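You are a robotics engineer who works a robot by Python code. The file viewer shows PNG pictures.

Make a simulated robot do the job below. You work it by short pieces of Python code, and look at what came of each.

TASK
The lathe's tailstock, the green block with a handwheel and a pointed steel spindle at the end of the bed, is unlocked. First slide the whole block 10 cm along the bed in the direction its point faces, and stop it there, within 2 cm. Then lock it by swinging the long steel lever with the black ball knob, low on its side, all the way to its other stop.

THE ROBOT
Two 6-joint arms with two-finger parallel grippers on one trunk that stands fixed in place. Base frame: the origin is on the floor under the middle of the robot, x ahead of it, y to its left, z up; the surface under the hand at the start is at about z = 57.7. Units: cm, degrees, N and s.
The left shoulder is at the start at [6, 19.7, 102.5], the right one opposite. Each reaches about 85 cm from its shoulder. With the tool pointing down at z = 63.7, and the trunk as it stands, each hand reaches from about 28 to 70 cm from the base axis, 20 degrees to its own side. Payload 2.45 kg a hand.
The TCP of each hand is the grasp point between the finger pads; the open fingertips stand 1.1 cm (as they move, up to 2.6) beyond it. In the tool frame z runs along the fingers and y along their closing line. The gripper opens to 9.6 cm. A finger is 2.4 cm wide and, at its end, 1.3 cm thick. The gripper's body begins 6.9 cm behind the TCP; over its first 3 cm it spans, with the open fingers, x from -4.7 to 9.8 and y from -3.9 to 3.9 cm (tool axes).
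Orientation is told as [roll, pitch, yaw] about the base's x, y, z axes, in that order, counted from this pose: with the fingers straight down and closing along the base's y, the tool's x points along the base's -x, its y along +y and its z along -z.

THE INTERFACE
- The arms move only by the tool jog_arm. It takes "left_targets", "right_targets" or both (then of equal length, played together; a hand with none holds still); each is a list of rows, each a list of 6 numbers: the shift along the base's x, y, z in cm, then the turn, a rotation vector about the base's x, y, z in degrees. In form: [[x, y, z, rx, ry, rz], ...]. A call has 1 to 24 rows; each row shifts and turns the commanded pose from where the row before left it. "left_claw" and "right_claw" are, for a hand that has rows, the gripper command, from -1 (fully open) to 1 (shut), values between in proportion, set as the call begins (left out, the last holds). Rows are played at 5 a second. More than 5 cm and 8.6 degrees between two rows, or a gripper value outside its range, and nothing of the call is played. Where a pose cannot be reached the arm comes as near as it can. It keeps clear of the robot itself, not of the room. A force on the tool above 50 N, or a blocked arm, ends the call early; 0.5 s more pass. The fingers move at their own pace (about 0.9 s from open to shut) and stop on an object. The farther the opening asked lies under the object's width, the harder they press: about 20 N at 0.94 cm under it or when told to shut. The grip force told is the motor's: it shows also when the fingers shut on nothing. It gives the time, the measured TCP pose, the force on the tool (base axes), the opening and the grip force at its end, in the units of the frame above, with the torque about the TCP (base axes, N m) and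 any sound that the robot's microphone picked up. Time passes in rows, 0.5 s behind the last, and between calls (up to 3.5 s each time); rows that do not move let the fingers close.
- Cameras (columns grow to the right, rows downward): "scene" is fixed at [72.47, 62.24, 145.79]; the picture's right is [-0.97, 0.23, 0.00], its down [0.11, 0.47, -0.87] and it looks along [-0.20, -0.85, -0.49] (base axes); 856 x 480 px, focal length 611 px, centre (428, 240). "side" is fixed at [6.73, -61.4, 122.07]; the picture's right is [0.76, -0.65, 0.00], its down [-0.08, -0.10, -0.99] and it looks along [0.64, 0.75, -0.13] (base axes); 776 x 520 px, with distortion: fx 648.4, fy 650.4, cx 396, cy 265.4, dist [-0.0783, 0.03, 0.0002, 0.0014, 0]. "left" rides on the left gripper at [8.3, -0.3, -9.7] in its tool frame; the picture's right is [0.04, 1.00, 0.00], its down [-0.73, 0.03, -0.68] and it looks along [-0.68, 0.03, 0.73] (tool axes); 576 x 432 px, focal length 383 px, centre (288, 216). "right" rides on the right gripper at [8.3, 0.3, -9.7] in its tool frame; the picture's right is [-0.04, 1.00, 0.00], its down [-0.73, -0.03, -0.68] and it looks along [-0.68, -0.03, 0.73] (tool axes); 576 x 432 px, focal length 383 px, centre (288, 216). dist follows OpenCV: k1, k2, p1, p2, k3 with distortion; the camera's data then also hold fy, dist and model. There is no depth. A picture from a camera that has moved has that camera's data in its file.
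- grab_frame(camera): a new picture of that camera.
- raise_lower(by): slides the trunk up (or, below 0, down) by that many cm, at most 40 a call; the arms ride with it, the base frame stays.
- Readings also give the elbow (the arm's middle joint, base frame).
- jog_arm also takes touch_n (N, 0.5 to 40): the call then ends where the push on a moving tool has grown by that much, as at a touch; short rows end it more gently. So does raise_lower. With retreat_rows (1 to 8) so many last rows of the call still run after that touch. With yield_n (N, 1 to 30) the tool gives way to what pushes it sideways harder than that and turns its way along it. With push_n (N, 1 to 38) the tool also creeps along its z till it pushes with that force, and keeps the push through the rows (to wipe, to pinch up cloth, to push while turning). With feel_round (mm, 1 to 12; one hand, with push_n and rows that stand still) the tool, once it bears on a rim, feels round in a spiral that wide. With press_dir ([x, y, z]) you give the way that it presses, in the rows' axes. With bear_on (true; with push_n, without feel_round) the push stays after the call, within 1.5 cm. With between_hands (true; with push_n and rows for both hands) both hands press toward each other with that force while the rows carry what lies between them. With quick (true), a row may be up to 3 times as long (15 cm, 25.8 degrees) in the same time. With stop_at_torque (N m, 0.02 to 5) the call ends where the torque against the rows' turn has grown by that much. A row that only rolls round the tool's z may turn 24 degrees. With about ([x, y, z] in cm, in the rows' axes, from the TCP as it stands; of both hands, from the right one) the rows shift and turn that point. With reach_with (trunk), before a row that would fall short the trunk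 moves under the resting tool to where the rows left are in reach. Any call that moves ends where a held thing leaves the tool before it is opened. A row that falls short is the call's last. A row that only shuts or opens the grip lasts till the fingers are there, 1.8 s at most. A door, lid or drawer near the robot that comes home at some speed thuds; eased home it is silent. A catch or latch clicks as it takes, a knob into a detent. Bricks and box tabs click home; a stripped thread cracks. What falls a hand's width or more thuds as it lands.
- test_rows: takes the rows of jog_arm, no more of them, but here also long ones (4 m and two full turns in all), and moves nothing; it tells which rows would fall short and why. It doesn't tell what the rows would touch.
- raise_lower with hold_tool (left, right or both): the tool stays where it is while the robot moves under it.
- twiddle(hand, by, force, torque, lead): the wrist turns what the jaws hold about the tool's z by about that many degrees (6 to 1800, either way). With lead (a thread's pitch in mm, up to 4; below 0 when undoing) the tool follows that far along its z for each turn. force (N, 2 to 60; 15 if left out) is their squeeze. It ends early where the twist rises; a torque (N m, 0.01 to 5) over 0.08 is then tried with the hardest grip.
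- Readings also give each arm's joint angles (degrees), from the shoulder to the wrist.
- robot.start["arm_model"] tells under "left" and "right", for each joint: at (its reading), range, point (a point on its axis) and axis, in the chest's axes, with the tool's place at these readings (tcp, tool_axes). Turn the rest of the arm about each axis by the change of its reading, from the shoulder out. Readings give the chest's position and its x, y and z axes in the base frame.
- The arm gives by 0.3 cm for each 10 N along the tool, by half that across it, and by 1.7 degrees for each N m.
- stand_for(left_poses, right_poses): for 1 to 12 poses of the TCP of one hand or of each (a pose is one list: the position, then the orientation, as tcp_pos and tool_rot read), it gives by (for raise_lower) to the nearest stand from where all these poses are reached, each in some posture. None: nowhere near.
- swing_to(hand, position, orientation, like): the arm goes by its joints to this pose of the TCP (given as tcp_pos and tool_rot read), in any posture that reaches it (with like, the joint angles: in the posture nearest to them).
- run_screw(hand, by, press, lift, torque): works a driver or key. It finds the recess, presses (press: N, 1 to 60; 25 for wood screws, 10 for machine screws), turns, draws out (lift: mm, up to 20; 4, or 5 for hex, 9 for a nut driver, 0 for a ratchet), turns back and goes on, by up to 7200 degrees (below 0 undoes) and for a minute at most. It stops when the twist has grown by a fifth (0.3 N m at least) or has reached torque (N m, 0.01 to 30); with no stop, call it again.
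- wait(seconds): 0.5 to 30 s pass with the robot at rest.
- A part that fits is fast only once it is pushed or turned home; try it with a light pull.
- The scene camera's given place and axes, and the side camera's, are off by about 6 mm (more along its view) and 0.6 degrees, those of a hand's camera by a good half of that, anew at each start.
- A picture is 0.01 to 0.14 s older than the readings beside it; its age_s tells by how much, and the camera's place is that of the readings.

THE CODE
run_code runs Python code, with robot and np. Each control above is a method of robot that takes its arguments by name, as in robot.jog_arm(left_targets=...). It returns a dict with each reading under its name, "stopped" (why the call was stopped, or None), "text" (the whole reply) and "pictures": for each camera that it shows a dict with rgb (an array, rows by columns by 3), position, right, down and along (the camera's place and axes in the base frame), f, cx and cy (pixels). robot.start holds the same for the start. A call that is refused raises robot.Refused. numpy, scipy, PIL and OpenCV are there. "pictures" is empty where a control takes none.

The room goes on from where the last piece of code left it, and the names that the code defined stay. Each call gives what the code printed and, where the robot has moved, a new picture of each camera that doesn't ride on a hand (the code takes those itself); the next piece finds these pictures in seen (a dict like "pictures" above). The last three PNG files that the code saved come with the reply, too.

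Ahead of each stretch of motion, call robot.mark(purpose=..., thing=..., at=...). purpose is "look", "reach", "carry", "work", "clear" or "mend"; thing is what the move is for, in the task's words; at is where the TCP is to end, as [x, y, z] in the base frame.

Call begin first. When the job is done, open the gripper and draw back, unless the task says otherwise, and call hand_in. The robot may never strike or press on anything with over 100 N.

Request:
begin()

```text
The code runs in /workdir/runs/start0.
clock: 0.0
left_tcp_pos: [46.11, 21.13, 118.89]
left_tool_rot: [0.0, 0.0, 0.0]
left_wrist_force: [-0.2, -1.1, 0.9]
left_ft_torque: [0.0, 0.01, 0.01]
left_grip_width: 9.63
left_finger_force: 0.0
left_joint angles: [-16.7, 17.8, 0.0, 67.2, -19.5, 100.3, 14.0]
left_elbow: [18.97, 26.55, 132.81]
right_tcp_pos: [45.16, -22.47, 121.07]
right_tool_rot: [0.1, -0.1, 0.0]
right_wrist_force: [-0.6, 0.6, 0.4]
right_ft_torque: [0.04, 0.01, 0.03]
right_grip_width: 9.61
right_finger_force: 0.0
right_joint angles: [-16.4, 17.0, 0.0, 63.0, -19.9, 105.0, 12.1]
right_elbow: [18.64, -26.72, 132.98]
trunk travel left (down, up): [-50.0, 9.0]
chest position: [-0.01, 0.08, 102.4]
chest axes: [[1.0, 0.0, -0.0005], [0.0, 1.0, 0.0], [0.0005, 0.0, 1.0]]
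at 0 s; pictures: scene, side
```

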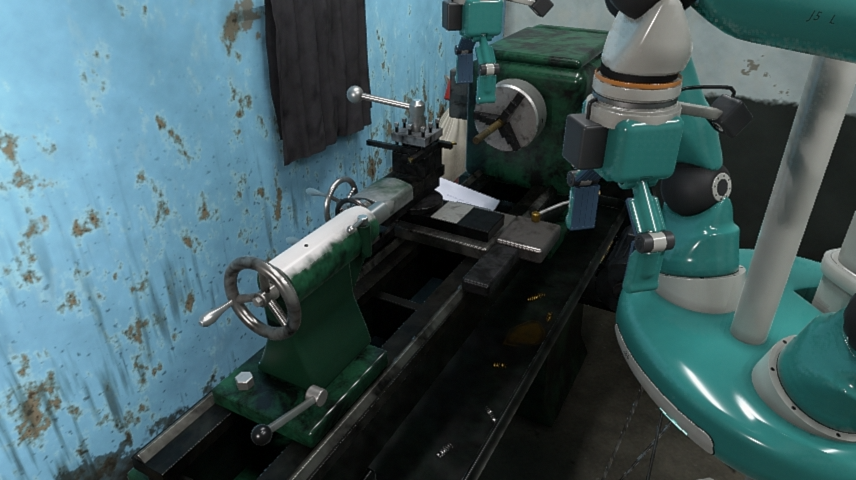

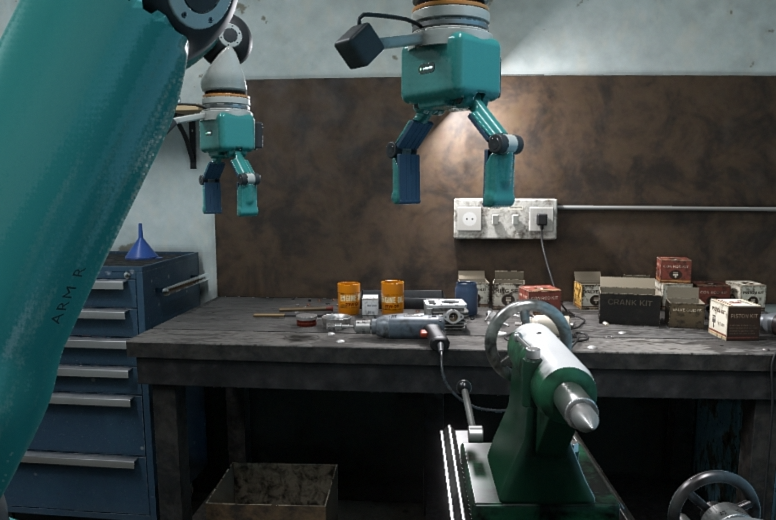

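```python
from PIL import Image
import cv2, pickle
print(robot.start.keys())
P0={}
for c in ['scene','side','left','right']:
    r=robot.grab_frame(camera=c)
    P0[c]=r['pictures'][c]
    print(c,{k:v for k,v in P0[c].items() if k!='rgb'})
def save(a,name,box=None,s=1,gamma=1):
    if box is not None: a=a[box[1]:box[3],box[0]:box[2]]
    a=(255*(a/255.)**gamma).astype(np.uint8)
    a=cv2.resize(a,None,fx=s,fy=s,interpolation=cv2.INTER_CUBIC)
    Image.fromarray(a).save(name)
save(np.hstack([P0['left']['rgb'],P0['right']['rgb']]),'hands.png',s=1.5,gamma=.8)
save(P0['scene']['rgb'],'sc.png',(130,160,450,480),4,.65)
save(P0['side']['rgb'],'sd.png',(410,280,670,520),4,.65)
print(robot.start['arm_model'])
```

```text
dict_keys(['stopped', 'text', 'clock', 'left_tcp_pos', 'left_tool_rot', 'left_wrist_force', 'left_ft_torque', 'left_grip_width', 'left_finger_force', 'left_joint angles', 'left_elbow', 'right_tcp_pos', 'right_tool_rot', 'right_wrist_force', 'right_ft_torque', 'right_grip_width', 'right_finger_force', 'right_joint angles', 'right_elbow', 'trunk travel left (down, up)', 'chest position', 'chest axes', 'pictures', 'arm_model'])
scene {'position': array([ 72.47,  62.24, 145.79]), 'right': array([-0.9739,  0.2269,  0.    ]), 'down': array([ 0.1104,  0.4737, -0.8737]), 'along': array([-0.1983, -0.8509, -0.4864]), 'f': 611.2, 'cx': 428.0, 'cy': 240.0, 'age_s': 0.052}
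side {'position': array([  6.73, -61.4 , 122.07]), 'right': array([ 0.7602, -0.6497,  0.    ]), 'down': array([-0.0818, -0.0957, -0.9921]), 'along': array([ 0.6445,  0.7541, -0.1258]), 'f': 648.4, 'cx': 396.0, 'cy': 265.4, 'fy': 650.4, 'dist': array([-0.0783,  0.03  ,  0.0002,  0.0014,  0.    ]), 'model': 'radial', 'age_s': 0.03}
left {'position': array([ 37.6 ,  20.63, 128.56]), 'right': array([-4.000e-02,  9.992e-01, -2.000e-04]), 'down': array([0.7333, 0.0296, 0.6792]), 'along': array([ 0.6786,  0.027 , -0.7339]), 'f': 383.0, 'cx': 288.0, 'cy': 216.0, 'age_s': 0.032}
right {'position': array([ 36.72, -22.18, 130.94]), 'right': array([0.0388, 0.9992, 0.0018]), 'down': array([ 0.7349, -0.0298,  0.6775]), 'along': array([ 0.6771, -0.025 , -0.7355]), 'f': 383.0, 'cx': 288.0, 'cy': 216.0, 'age_s': 0.032}
{'left': {'at': [-16.68, 17.8, 0.0, 67.16, -19.47, 100.33, 14.02], 'range': [[-129.0, 129.0], [-84.0, 118.0], [0.0, 0.0], [2.0, 147.0], [-164.0, 164.0], [-115.0, 115.0], [-172.0, 172.0]], 'point': [[5.95, 14.3, -14.7], [5.94, 19.72, 0.15], [8.88, 22.17, 9.44], [18.97, 26.61, 30.43], [27.37, 25.73, 35.37], [45.88, 21.1, 38.88], [45.89, 21.09, 31.88]], 'axis': [[-0.0005, 0.3429, 0.9394], [0.2873, 0.8998, -0.3283], [0.0, 0.0, 0.0], [0.2873, 0.8998, -0.3283], [-0.9541, 0.2385, -0.1811], [0.2426, 0.9701, -0.0005], [-0.0016, 0.0009, 1.0]], 'slides': [False, False, False, False, False, False, False], 'tcp': [45.91, 21.08, 16.72], 'tool_axes': [[-1.0, 0.0003, -0.0016], [0.0003, 1.0, -0.0009], [0.0016, -0.0009, -1.0]]}, 'right': {'at': [-16.44, 16.97, 0.0, 62.99, -19.9, 105.04, 12.08], 'range': [[-129.0, 129.0], [-84.0, 118.0], [0.0, 0.0], [2.0, 147.0], [-164.0, 164.0], [-115.0, 115.0], [-172.0, 172.0]], 'point': [[5.95, -14.3, -14.7], [5.94, -19.72, 0.15], [8.75, -22.23, 9.46], [18.55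, -26.84, 30.54], [26.58, -26.36, 36.14], [44.89, -22.44, 41.18], [44.89, -22.44, 34.18]], 'axis': [[0.0005, 0.3429, -0.9394], [-0.2833, 0.9009, 0.3287], [0.0, 0.0, 0.0], [-0.2833, 0.9009, 0.3287], [0.9443, 0.202, 0.2599], [-0.2092, 0.9779, 0.0], [0.0005, 0.0001, -1.0]], 'slides': [False, False, False, False, False, False, False], 'tcp': [44.9, -22.44, 19.02], 'tool_axes': [[-1.0, 0.0, -0.0005], [0.0, 1.0, 0.0001], [0.0005, 0.0001, -1.0]]}}
at 0 s; pictures: hands.png, sc.png, sd.png
```

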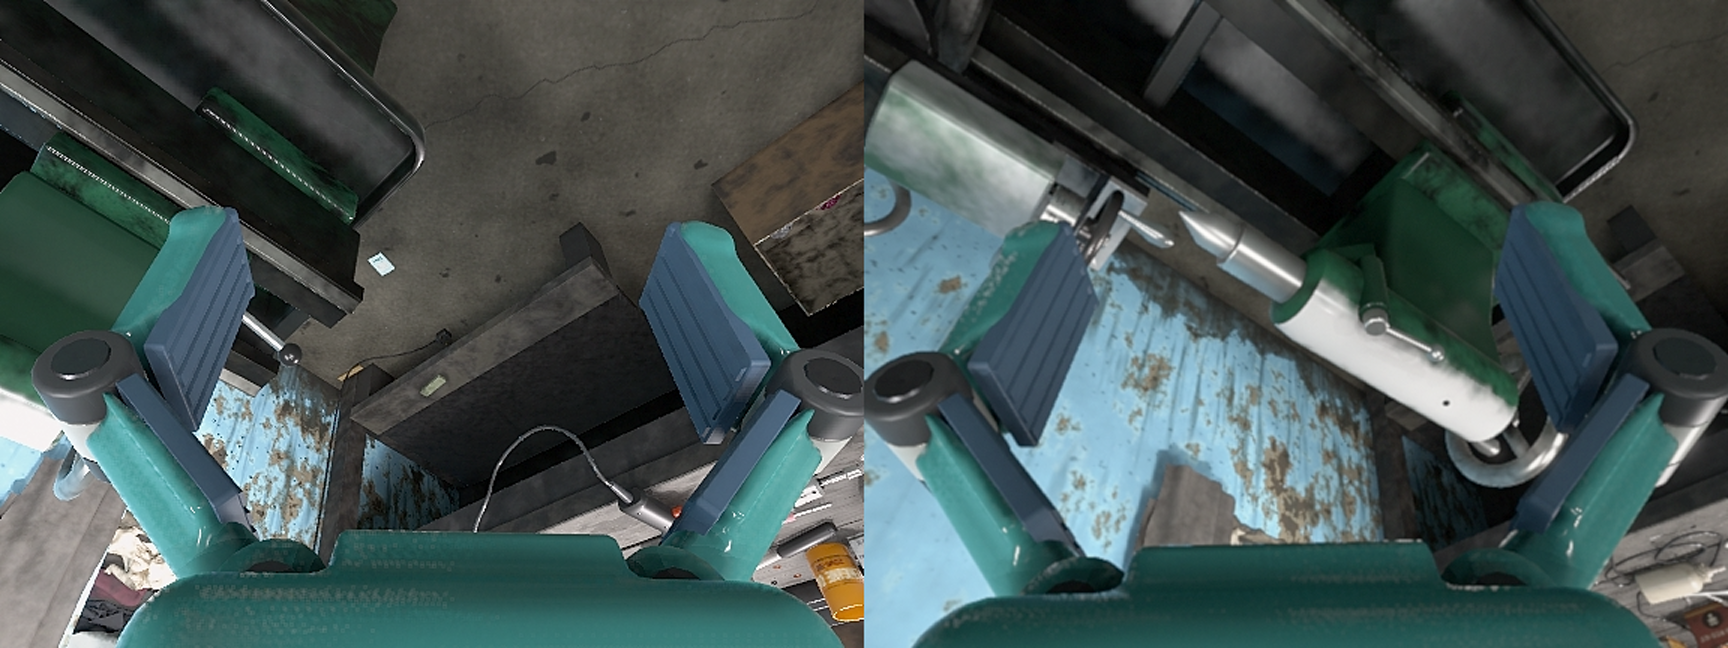

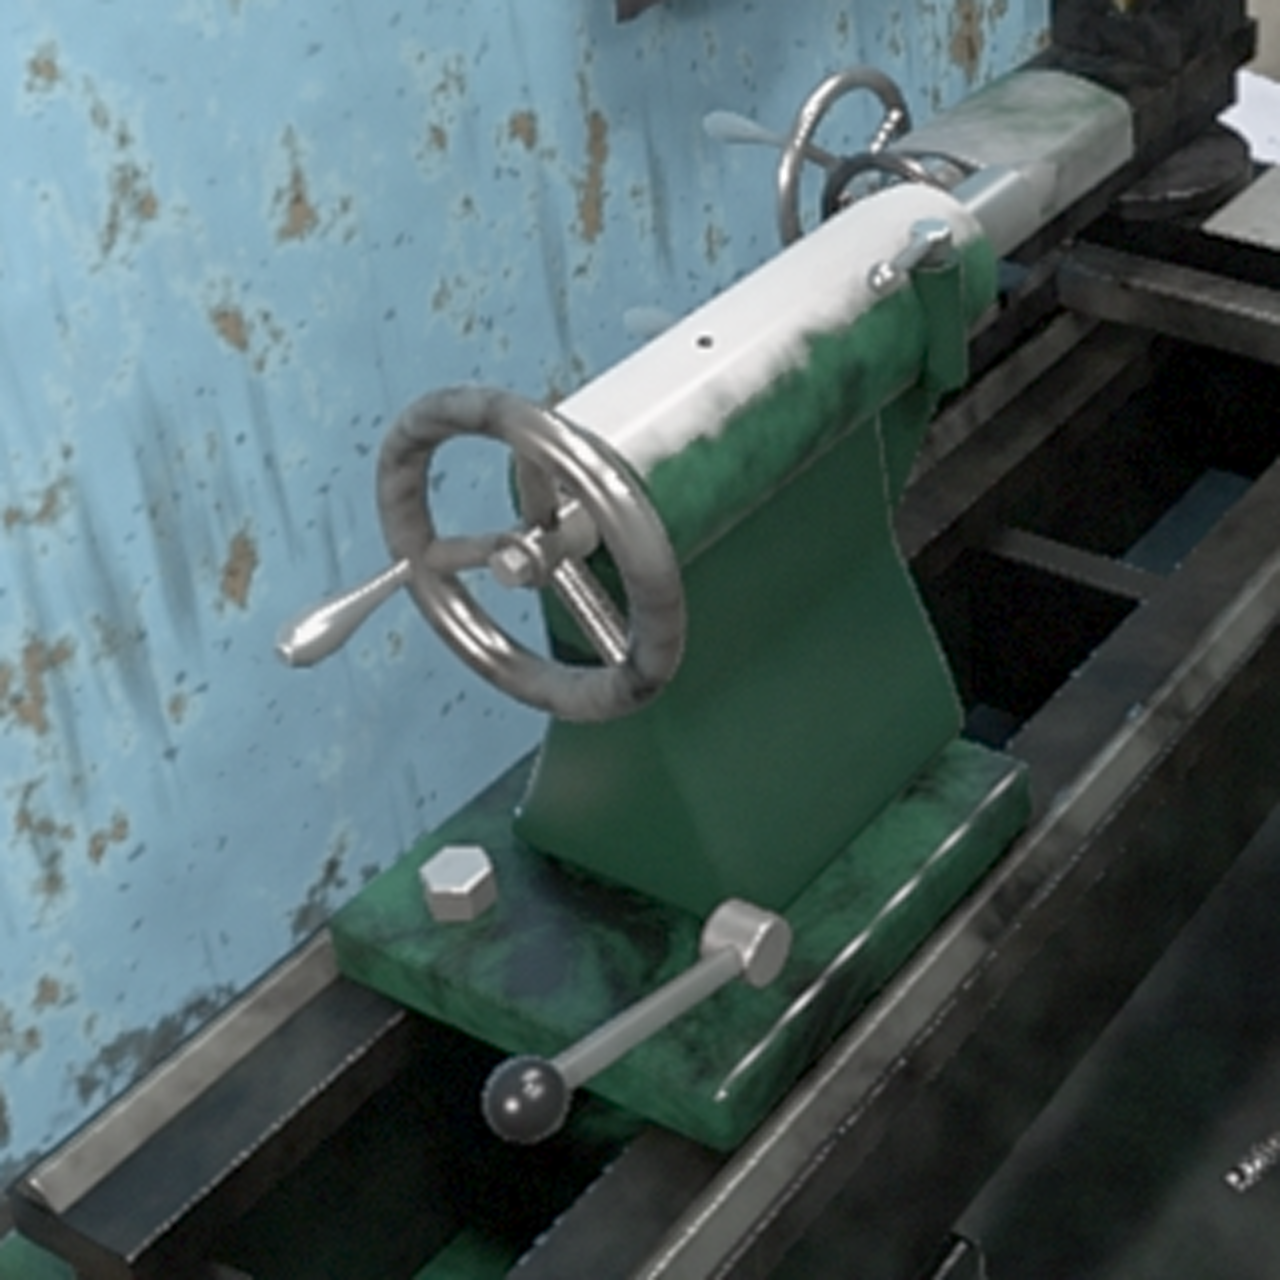

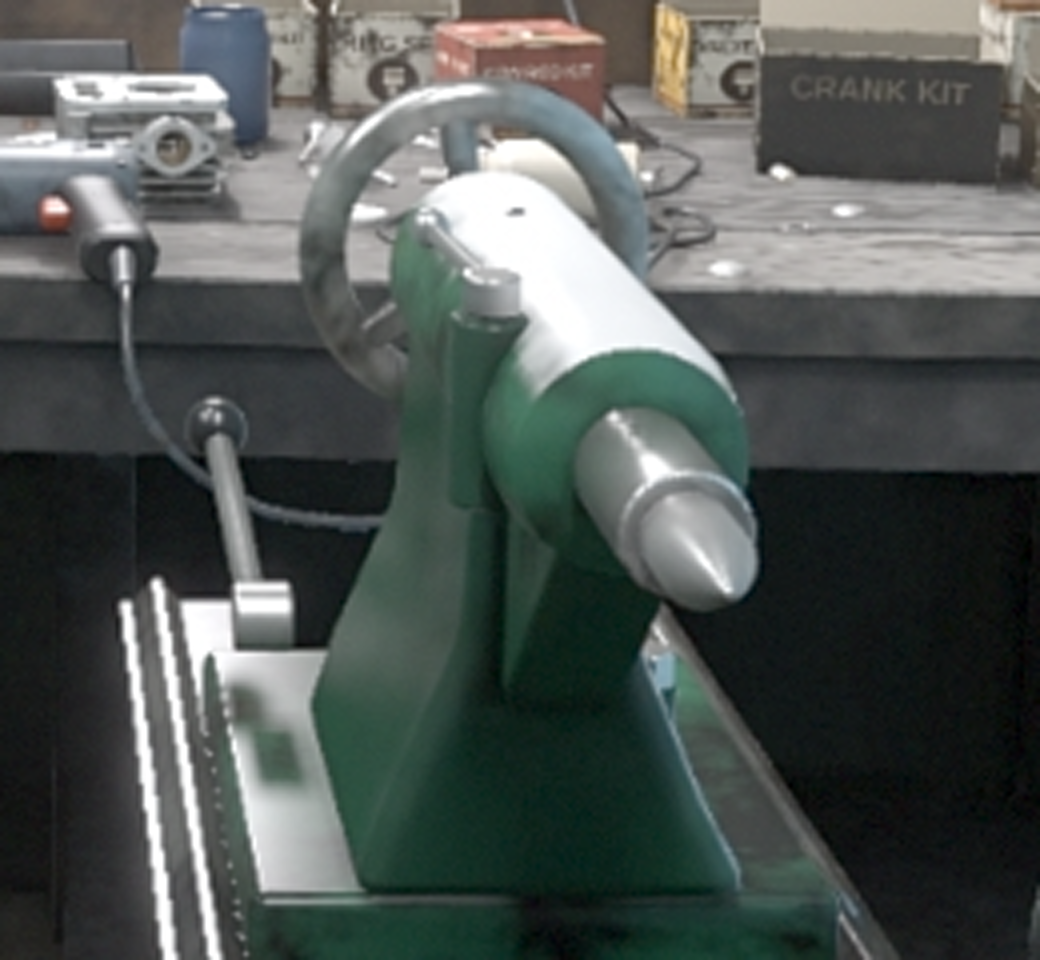

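```python
np.set_printoptions(precision=2,suppress=True)
def ray(p,uv):
    x=(uv[0]-p['cx'])/p['f']; y=(uv[1]-p['cy'])/p.get('fy',p['f'])
    if 'dist' in p:
        K=np.eye(3); 
        x,y=cv2.undistortPoints(np.array([[[x,y]]],float),K,np.array(p['dist'],float))[0,0]
    d=x*p['right']+y*p['down']+p['along']
    return np.array(p['position'],float),d/np.linalg.norm(d)
def proj(p,X):
    v=np.array(X,float)-p['position']
    x=v@p['right']/(v@p['along']); y=v@p['down']/(v@p['along'])
    if 'dist' in p:
        k1,k2,p1,p2,k3=p['dist']; r2=x*x+y*y; g=1+k1*r2+k2*r2*r2+k3*r2**3
        x,y=x*g+2*p1*x*y+p2*(r2+2*x*x), y*g+p1*(r2+2*y*y)+2*p2*x*y
    return np.array([p['cx']+p['f']*x,p['cy']+p.get('fy',p['f'])*y])
def tri(obs):
    A=np.zeros((3,3));b=np.zeros(3)
    for p,uv in obs:
        o,d=ray(p,uv);M=np.eye(3)-np.outer(d,d);A+=M;b+=M@o
    X=np.linalg.solve(A,b)
    return X,[proj(p,X)-np.array(uv) for p,uv in obs]
def onz(p,uv,z):
    o,d=ray(p,uv);return o+d*(z-o[2])/d[2]
SC=lambda u,v:(P0['scene'],(130+u/4,160+v/4))
SD=lambda u,v:(P0['side'],(410+u/4,280+v/4))
LH=lambda u,v:(P0['left'],(u/1.5,v/1.5))
RH=lambda u,v:(P0['right'],((u-864)/1.5,v/1.5))
O=dict(ball=[SC(526,1099),SD(216,428),LH(290,354)],hole=[SC(705,342),SD(516,211),RH(1446,403)],tip=[SD(730,597),RH(1180,211)],
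 qtop=[SC(930,232),SD(492,275),RH(1376,326)],qball=[SC(880,275),SD(427,225),RH(1436,356)],hub=[SC(745,942),SD(263,613)],
 basecorner=[SC(1025,765),SD(255,900),RH(1428,143)],bodycorner=[SC(962,735),SD(365,888),RH(1403,176)])
L={}
for k,o in O.items():
    X,e=tri(o);L[k]=X;print(k,X,e)
save(P0['right']['rgb'],'r.png',(130,40,500,340),4,.65)
save(P0['left']['rgb'],'l.png',(0,0,300,330),4,.65)
save(P0['scene']['rgb'],'sc2.png',(300,60,620,330),4,.65)
```

```text
ball [79.52  7.52 89.7 ] [array([3.82, 6.57]), array([-1.69,  1.58]), array([-5.24,  6.79])]
hole [ 71.71 -12.6  103.54] [array([4.14, 4.47]), array([-1.91, -0.2 ]), array([-4.4 ,  7.63])]
tip [ 55.89 -30.43  99.95] [array([-4.94,  2.67]), array([-3.07,  4.45])]
qtop [ 63.05 -18.37 104.03] [array([4.09, 3.57]), array([-1.8 ,  0.34]), array([-4.55,  8.94])]
qball [ 65.37 -14.29 104.51] [array([4.28, 4.39]), array([-1.12, -1.14]), array([-4.68,  7.51])]
hub [72.97 -1.71 86.87] [array([1.3 , 0.98]), array([ 1.3 , -0.83])]
basecorner [ 60.81 -11.98  83.77] [array([6.71, 2.14]), array([-2.57,  1.63]), array([-4.69, 10.77])]
bodycorner [ 63.33 -13.99  84.16] [array([4.4 , 2.02]), array([-3.32,  0.94]), array([-4.35,  7.87])]
at 0 s; pictures: r.png, l.png, sc2.png
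```

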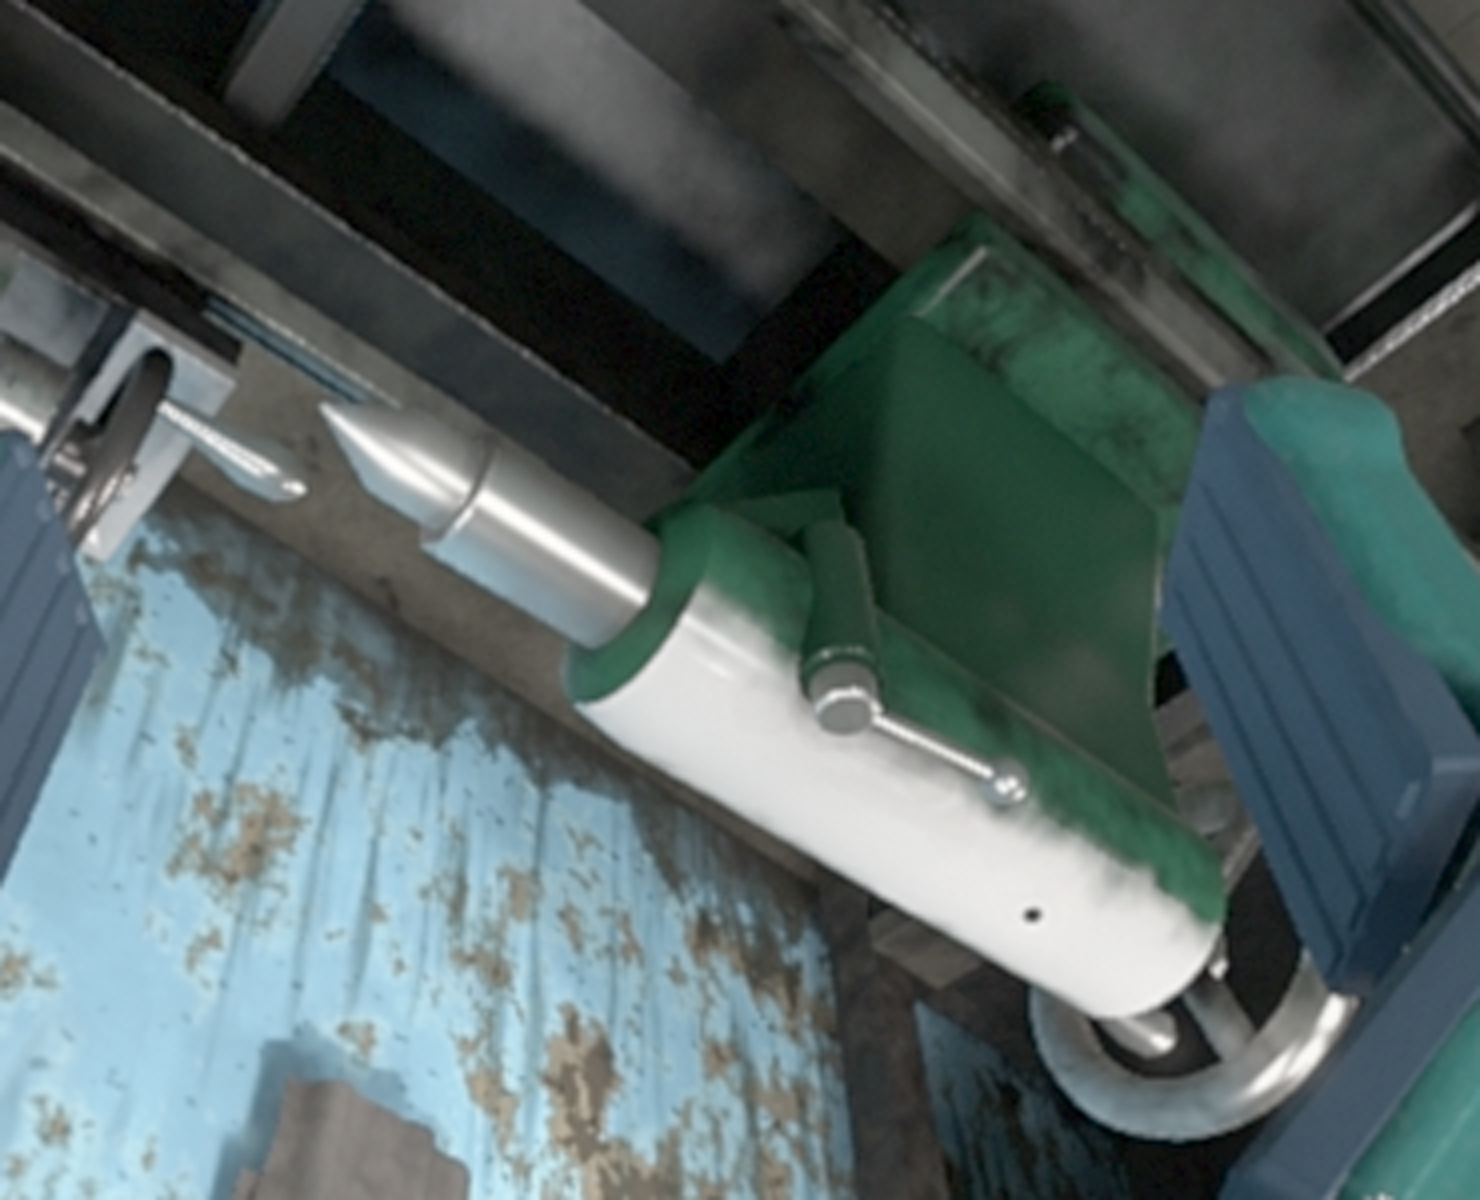

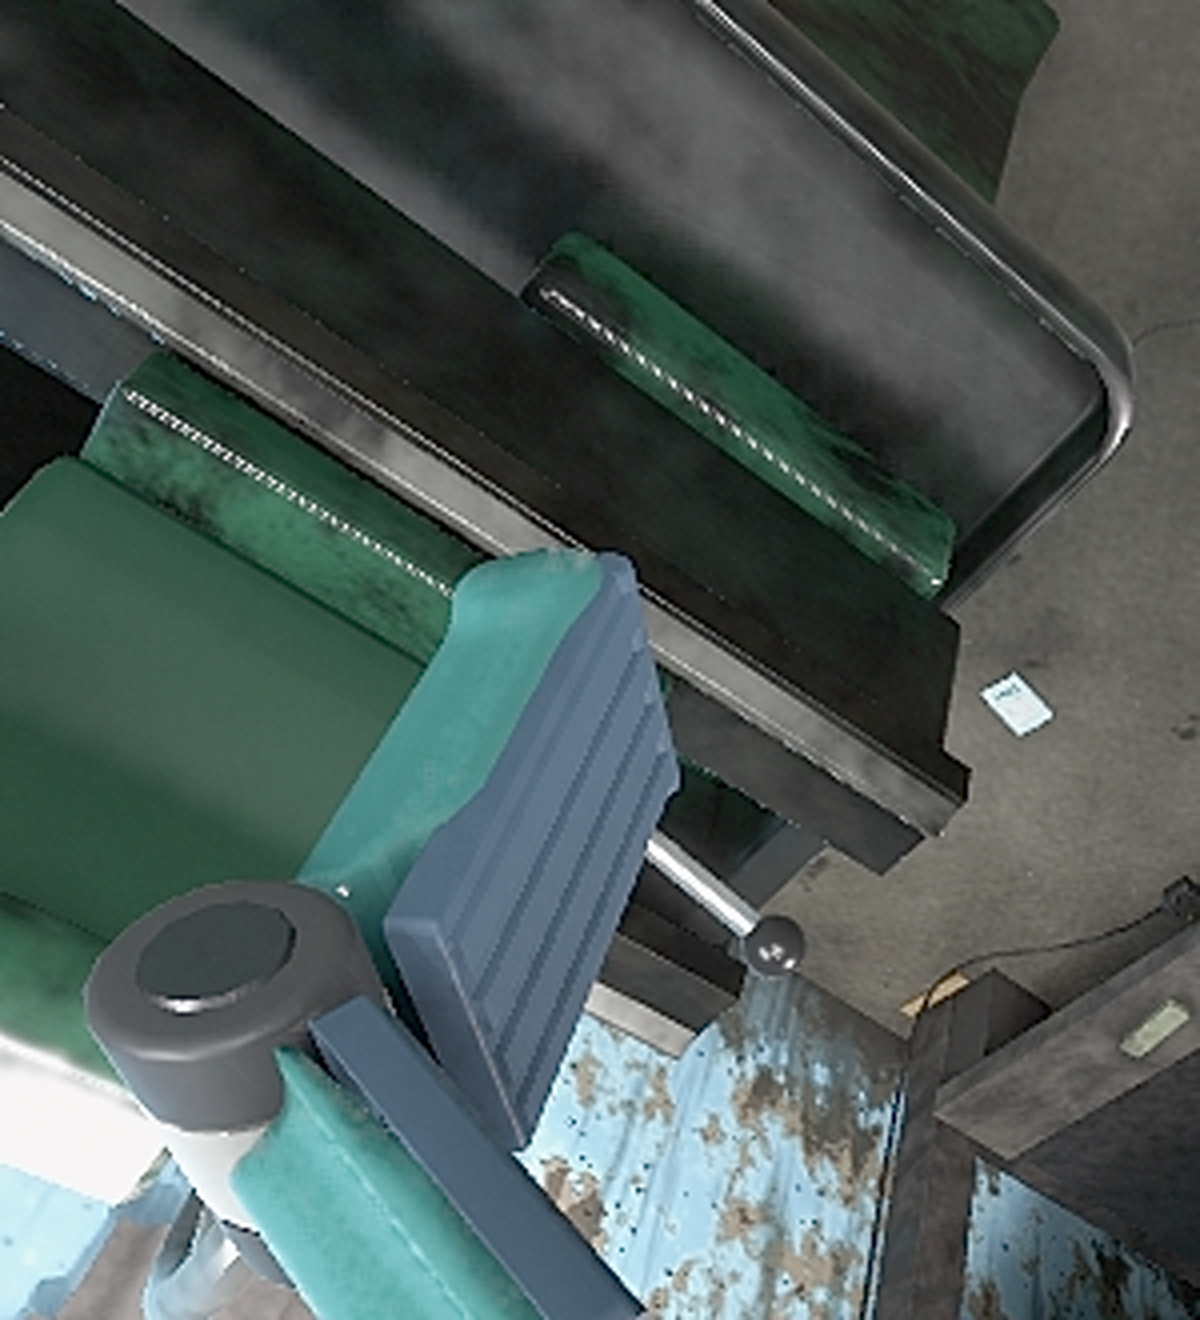

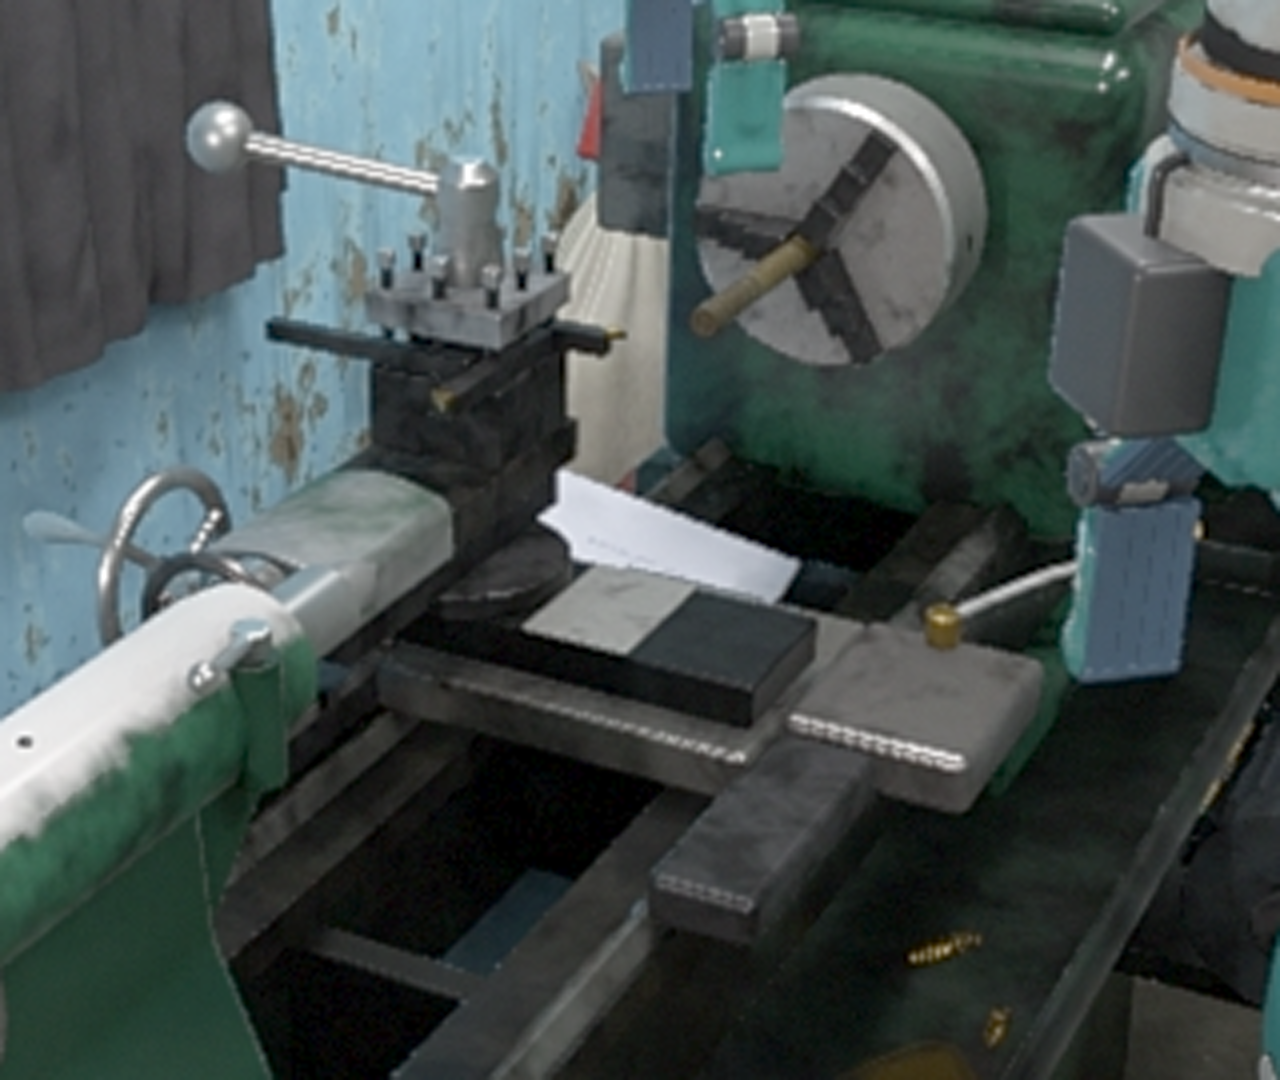

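```python
def overlay(p,pts,box,s,name=None,gamma=.7,lines=[]):
    a=p['rgb'][box[1]:box[3],box[0]:box[2]]
    a=(255*(a/255.)**gamma).astype(np.uint8)
    a=np.ascontiguousarray(cv2.resize(a,None,fx=s,fy=s,interpolation=cv2.INTER_CUBIC))
    q=lambda X:tuple(int(round(v)) for v in (proj(p,X)-np.array(box[:2]))*s)
    for X in pts: cv2.drawMarker(a,q(X),(255,0,0),cv2.MARKER_CROSS,9,1)
    for l in lines:
        for A,B in zip(l[:-1],l[1:]): cv2.line(a,q(A),q(B),(255,255,0),1)
    if name: Image.fromarray(a).save(name)
    return a
tips=[]
for h in ['left','right']:
    t=np.array(robot.start[h+'_tcp_pos'])
    for sx in(-1,1):
        for sy in(-1,1): tips.append(t+[1.2*sx,4.81*sy,-1.1])
a=overlay(P0['scene'],tips,(555,170,695,310),6); b=overlay(P0['scene'],tips,(410,0,550,140),6)
Image.fromarray(np.hstack([a,b])).save('a.png')
a=overlay(P0['side'],tips,(170,100,310,240),6); b=overlay(P0['side'],tips,(385,100,525,240),6)
Image.fromarray(np.hstack([a,b])).save('b.png')
for t in tips: print(t,(proj(P0['scene'],t)),proj(P0['side'],t))
```

```text
[ 44.91  16.32 117.79] [600.58 236.52] [230.88 216.67]
[ 44.91  25.94 117.79] [655.55 291.68] [200.24 214.14]
[ 47.31  16.32 117.79] [577.24 239.3 ] [247.49 216.02]
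[ 47.31  25.94 117.79] [628.87 295.45] [215.97 213.57]
[ 43.96 -27.28 119.97] [476.27  91.1 ] [475.48 210.48]
[ 43.96 -17.66 119.97] [496.33 109.27] [394.7  206.95]
[ 46.36 -27.28 119.97] [461.3   92.07] [495.96 209.69]
[ 46.36 -17.66 119.97] [480.04 110.43] [414.84 206.32]
at 0 s; pictures: a.png, b.png
```

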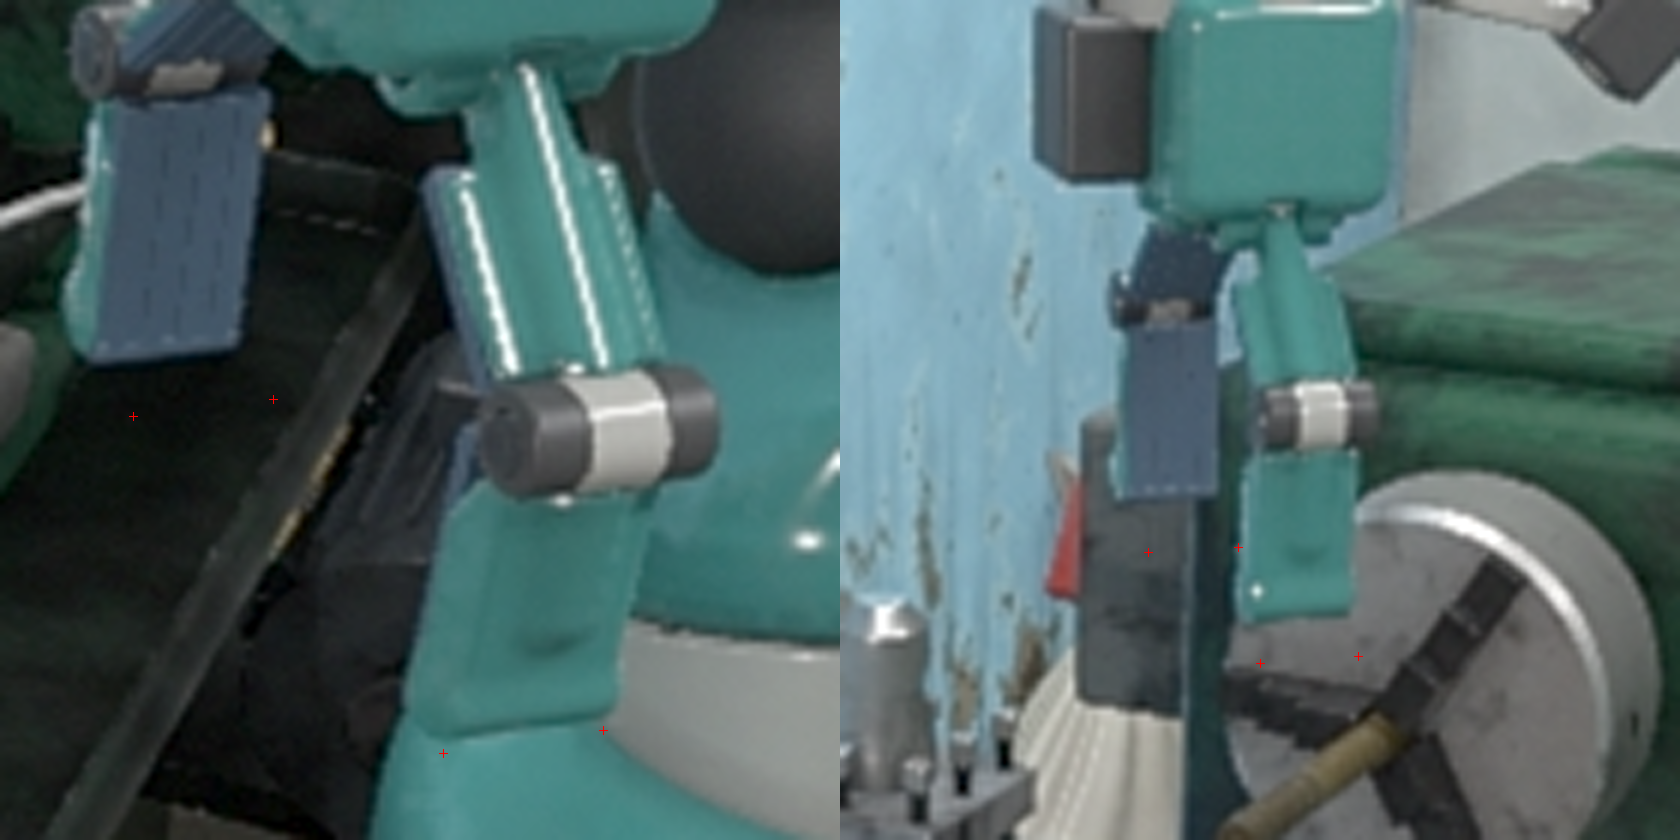

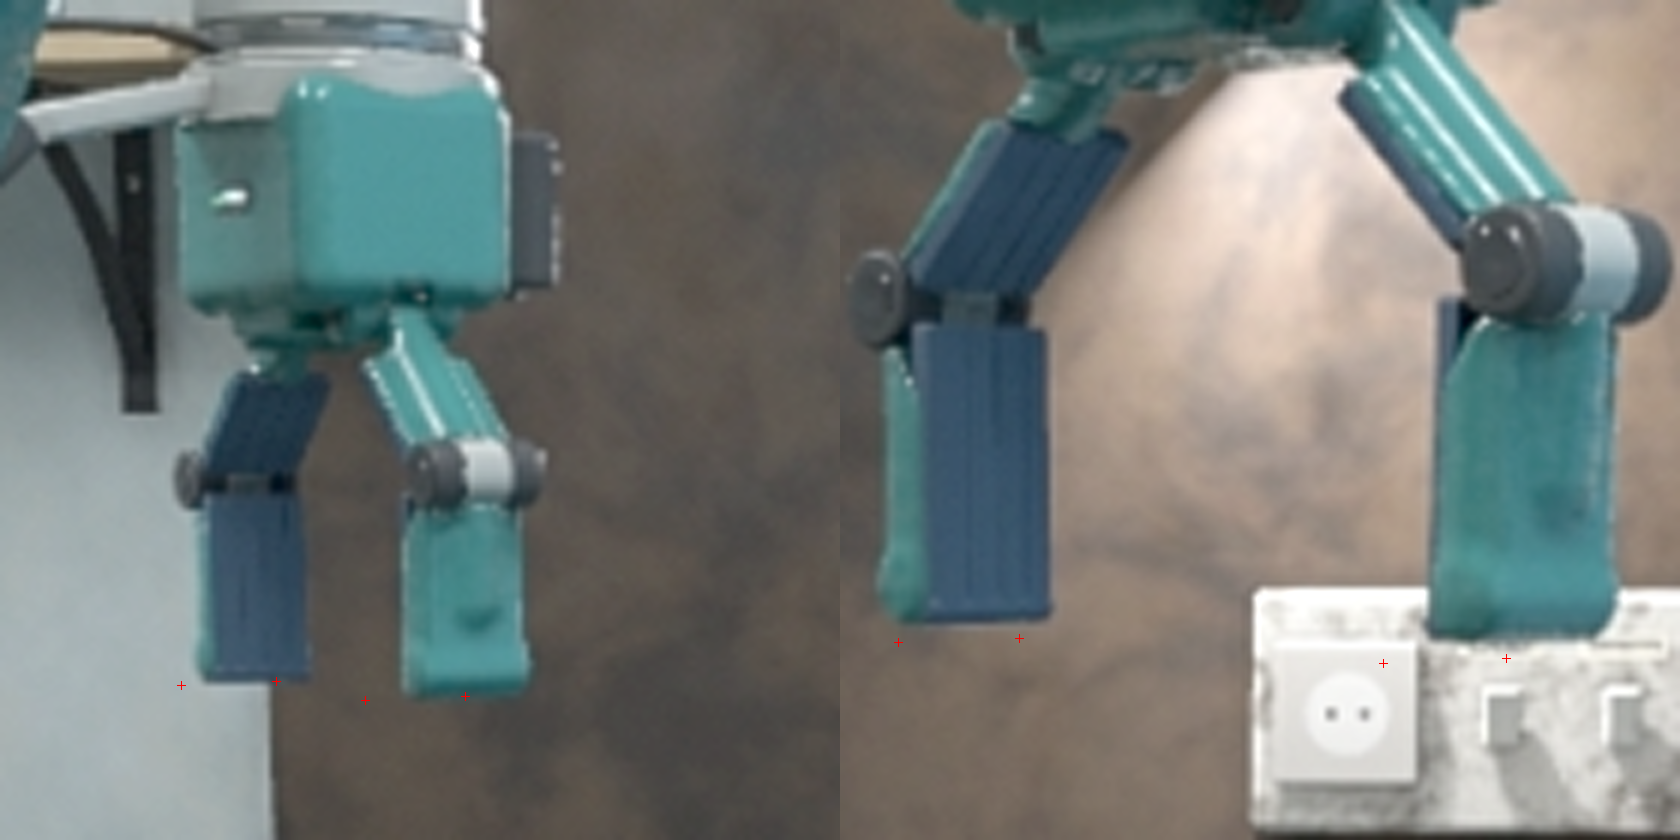

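```python
from scipy.optimize import least_squares
from scipy.spatial.transform import Rotation as Rot
def corr(p,v):
    # v: shift and rotation in the camera's own axes
    B=np.array([p['right'],p['down'],p['along']]).T
    U,_,Vt=np.linalg.svd(B);B=U@Vt
    B2=B@Rot.from_rotvec(np.radians(v[3:6])).as_matrix()
    q=dict(p);q['position']=p['position']+B@v[:3];q['right'],q['down'],q['along']=B2.T
    return q
cams=['scene','side','left','right']
sc=lambda u,v:('scene',(130+u/4,160+v/4))
sc2=lambda u,v:('scene',(300+u/4,60+v/4))
sd=lambda u,v:('side',(410+u/4,280+v/4))
lh=lambda u,v:('left',(u/4,v/4))
rh=lambda u,v:('right',(130+u/4,40+v/4))
O=dict(ball=[sc(526,1099),sd(216,428),lh(773,945)],hole=[sc(705,342),sd(516,211),rh(1032,914)],tip=[sd(730,597),rh(320,405)],
 qtop=[sc(930,232),sd(492,275),rh(845,708)],qball=[sc(880,275),sd(427,225),rh(1008,783)],hub=[sc(745,942),sd(263,613)],
 basecorner=[sc(1022,765),sd(258,900),rh(985,248),lh(122,393)],bodycorner=[sc(962,738),sd(365,888),rh(910,314),lh(65,455)])
known=[('scene',(555+163/6,170+358/6),[46.11,16.32,117.79]),('scene',(410+327/6,497/6),[45.16,-27.28,119.97]),
 ('side',(170+262/6,100+680/6),[46.11,25.94,117.79]),('side',(410,100+620/6),[45.16,-17.66,119.97])]
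lines=[(lh(0,155),lh(585,552)),(lh(640,590),lh(960,803)),(lh(128,396),lh(450,592)),(lh(120,0),lh(520,295)),(rh(0,5),rh(530,352)),(rh(580,712),rh(1100,1015)),
 (sc(722,1097),sc(1015,772)),(sc(635,1280),sc(1280,540)),(sc(30,1185),sc(325,930)),(sd(125,605),sd(168,958)),(sd(157,582),sd(214,958))]
names=list(O)
def res(x):
    C={c:corr(P0[c],x[6*i:6*i+6]) for i,c in enumerate(cams)}
    r=[]
    for i,c in enumerate(cams):
        s=.4 if i<2 else .22
        r+=list(x[6*i:6*i+6]/np.array([s,s,s*1.5,s,s,s]))
    for j,n in enumerate(names):
        X=x[25+3*j:28+3*j]
        for c,uv in O[n]: r+=list((proj(C[c],X)-uv)/(1.2 if 'corner' in n or n=='hub' else .5))
    for c,uv,X in known: r+=list((proj(C[c],X)-uv)/.8)
    d=np.array([np.cos(np.radians(x[24])),np.sin(np.radians(x[24])),0])
    for (c,a),(c,b) in lines:
        n=np.cross(ray(C[c],a)[1],ray(C[c],b)[1]);n/=np.linalg.norm(n)
        r.append(n@d/.01)
    return np.array(r)
x0=np.r_[np.zeros(24),50,np.concatenate([L[n] for n in names])]
s=least_squares(res,x0,loss='soft_l1');x=s.x
print(s.cost,x[:24].reshape(4,6),x[24]);print(res(x)[24:])
CV={c:x[6*i:6*i+6] for i,c in enumerate(cams)}
C0={c:corr(P0[c],CV[c]) for c in cams}
th=np.radians(x[24]);U=np.array([np.cos(th),np.sin(th),0]);V=np.array([-np.sin(th),np.cos(th),0]);Z=np.array([0,0,1.])
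for j,n in enumerate(names): L[n]=x[25+3*j:28+3*j]
for n in names: print(n,L[n],'uvz',np.array([(L[n]-L['hole'])@U,(L[n]-L['hole'])@V,L[n][2]]))
```

```text
15.981225378064705 [[ 0.29  0.35  0.14 -0.55  0.37 -0.49]
 [-0.01  0.21 -0.1  -0.08 -0.49  0.42]
 [-0.11  0.19 -0.06 -0.25 -0.1   0.03]
 [ 0.02  0.24  0.22 -0.11 -0.03  0.21]] 48.884688455944776
[ 0.41  0.53  0.16 -0.08 -0.38  0.52 -0.42 -0.22 -0.32 -0.06 -0.13 -0.26
  0.27 -0.16  0.18 -0.27 -0.02 -1.06 -0.41  2.41  0.12  0.64  0.46  1.19
  0.14 -0.72 -0.29  0.07 -0.22 -0.16 -0.25  0.15  0.04  0.05  0.35 -0.21
  0.09  0.11  0.08 -0.47 -0.31 -2.8  -0.15  0.5   0.23  0.05  0.38 -0.06
 -0.08 -0.11 -0.17  0.39  0.22 -0.42 -0.02  0.06 -1.14 -0.21  1.01 -0.24
  2.14 -0.7  -0.38 -0.2  -1.18  0.46  0.67]
ball [79.01  8.05 89.49] uvz [20.14  7.59 89.49]
hole [ 71.49 -12.11 103.01] uvz [  0.     0.   103.01]
tip [ 56.02 -30.18  99.66] uvz [-23.78  -0.23  99.66]
qtop [ 62.87 -17.91 103.44] uvz [-10.03   2.68 103.44]
qball [ 65.17 -13.75 103.92] uvz [ -5.39   3.69 103.92]
hub [72.3  -0.73 86.14] uvz [ 9.11  6.87 86.14]
basecorner [ 61.06 -11.2   83.17] uvz [-6.17  8.46 83.17]
bodycorner [ 63.1  -13.57  83.66] uvz [-6.61  5.36 83.66]
at 0 s; pictures: none, as the robot has not moved
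```

```python
O0=L['hole'].copy();O0[2]=0
W=lambda u,v,z:O0+u*U+v*V+z*Z
uvz=lambda X:np.array([(X-O0)@U,(X-O0)@V,X[2]])
ang=np.linspace(0,2*np.pi,41)
def model(du=0,lev=17):
    circ=lambda u,r,v=-0.1,z=99.66:[W(u+du,v+r*np.cos(t),z+r*np.sin(t)) for t in ang]
    ls=[circ(-13.3,3.35),circ(5,3.35),circ(8.5,5.8),circ(-19.5,1.7)]
    ls+=[[W(-6.3+du,8.5,83.4),W(15.5+du,8.5,83.4),W(15.5+du,-8.5,83.4),W(-6.3+du,-8.5,83.4),W(-6.3+du,8.5,83.4)]]
    for v in(6,8.2): ls.append([W(9.1+du+1.25*np.cos(t),v,86.1+1.25*np.sin(t)) for t in ang])
    ls.append([W(9.1+du+11.5*np.cos(t),7.5,86.1+11.5*np.sin(t)) for t in np.radians(np.arange(lev,111,3))])
    return ls
overlay(C0['scene'],list(L.values()),(170,180,420,470),4,'a.png',lines=model())
overlay(C0['side'],list(L.values()),(420,280,650,520),4,'b.png',lines=model())
overlay(C0['right'],list(L.values()),(190,60,500,340),4,'c.png',lines=model())
```

```text
at 0 s; pictures: a.png, b.png, c.png
```

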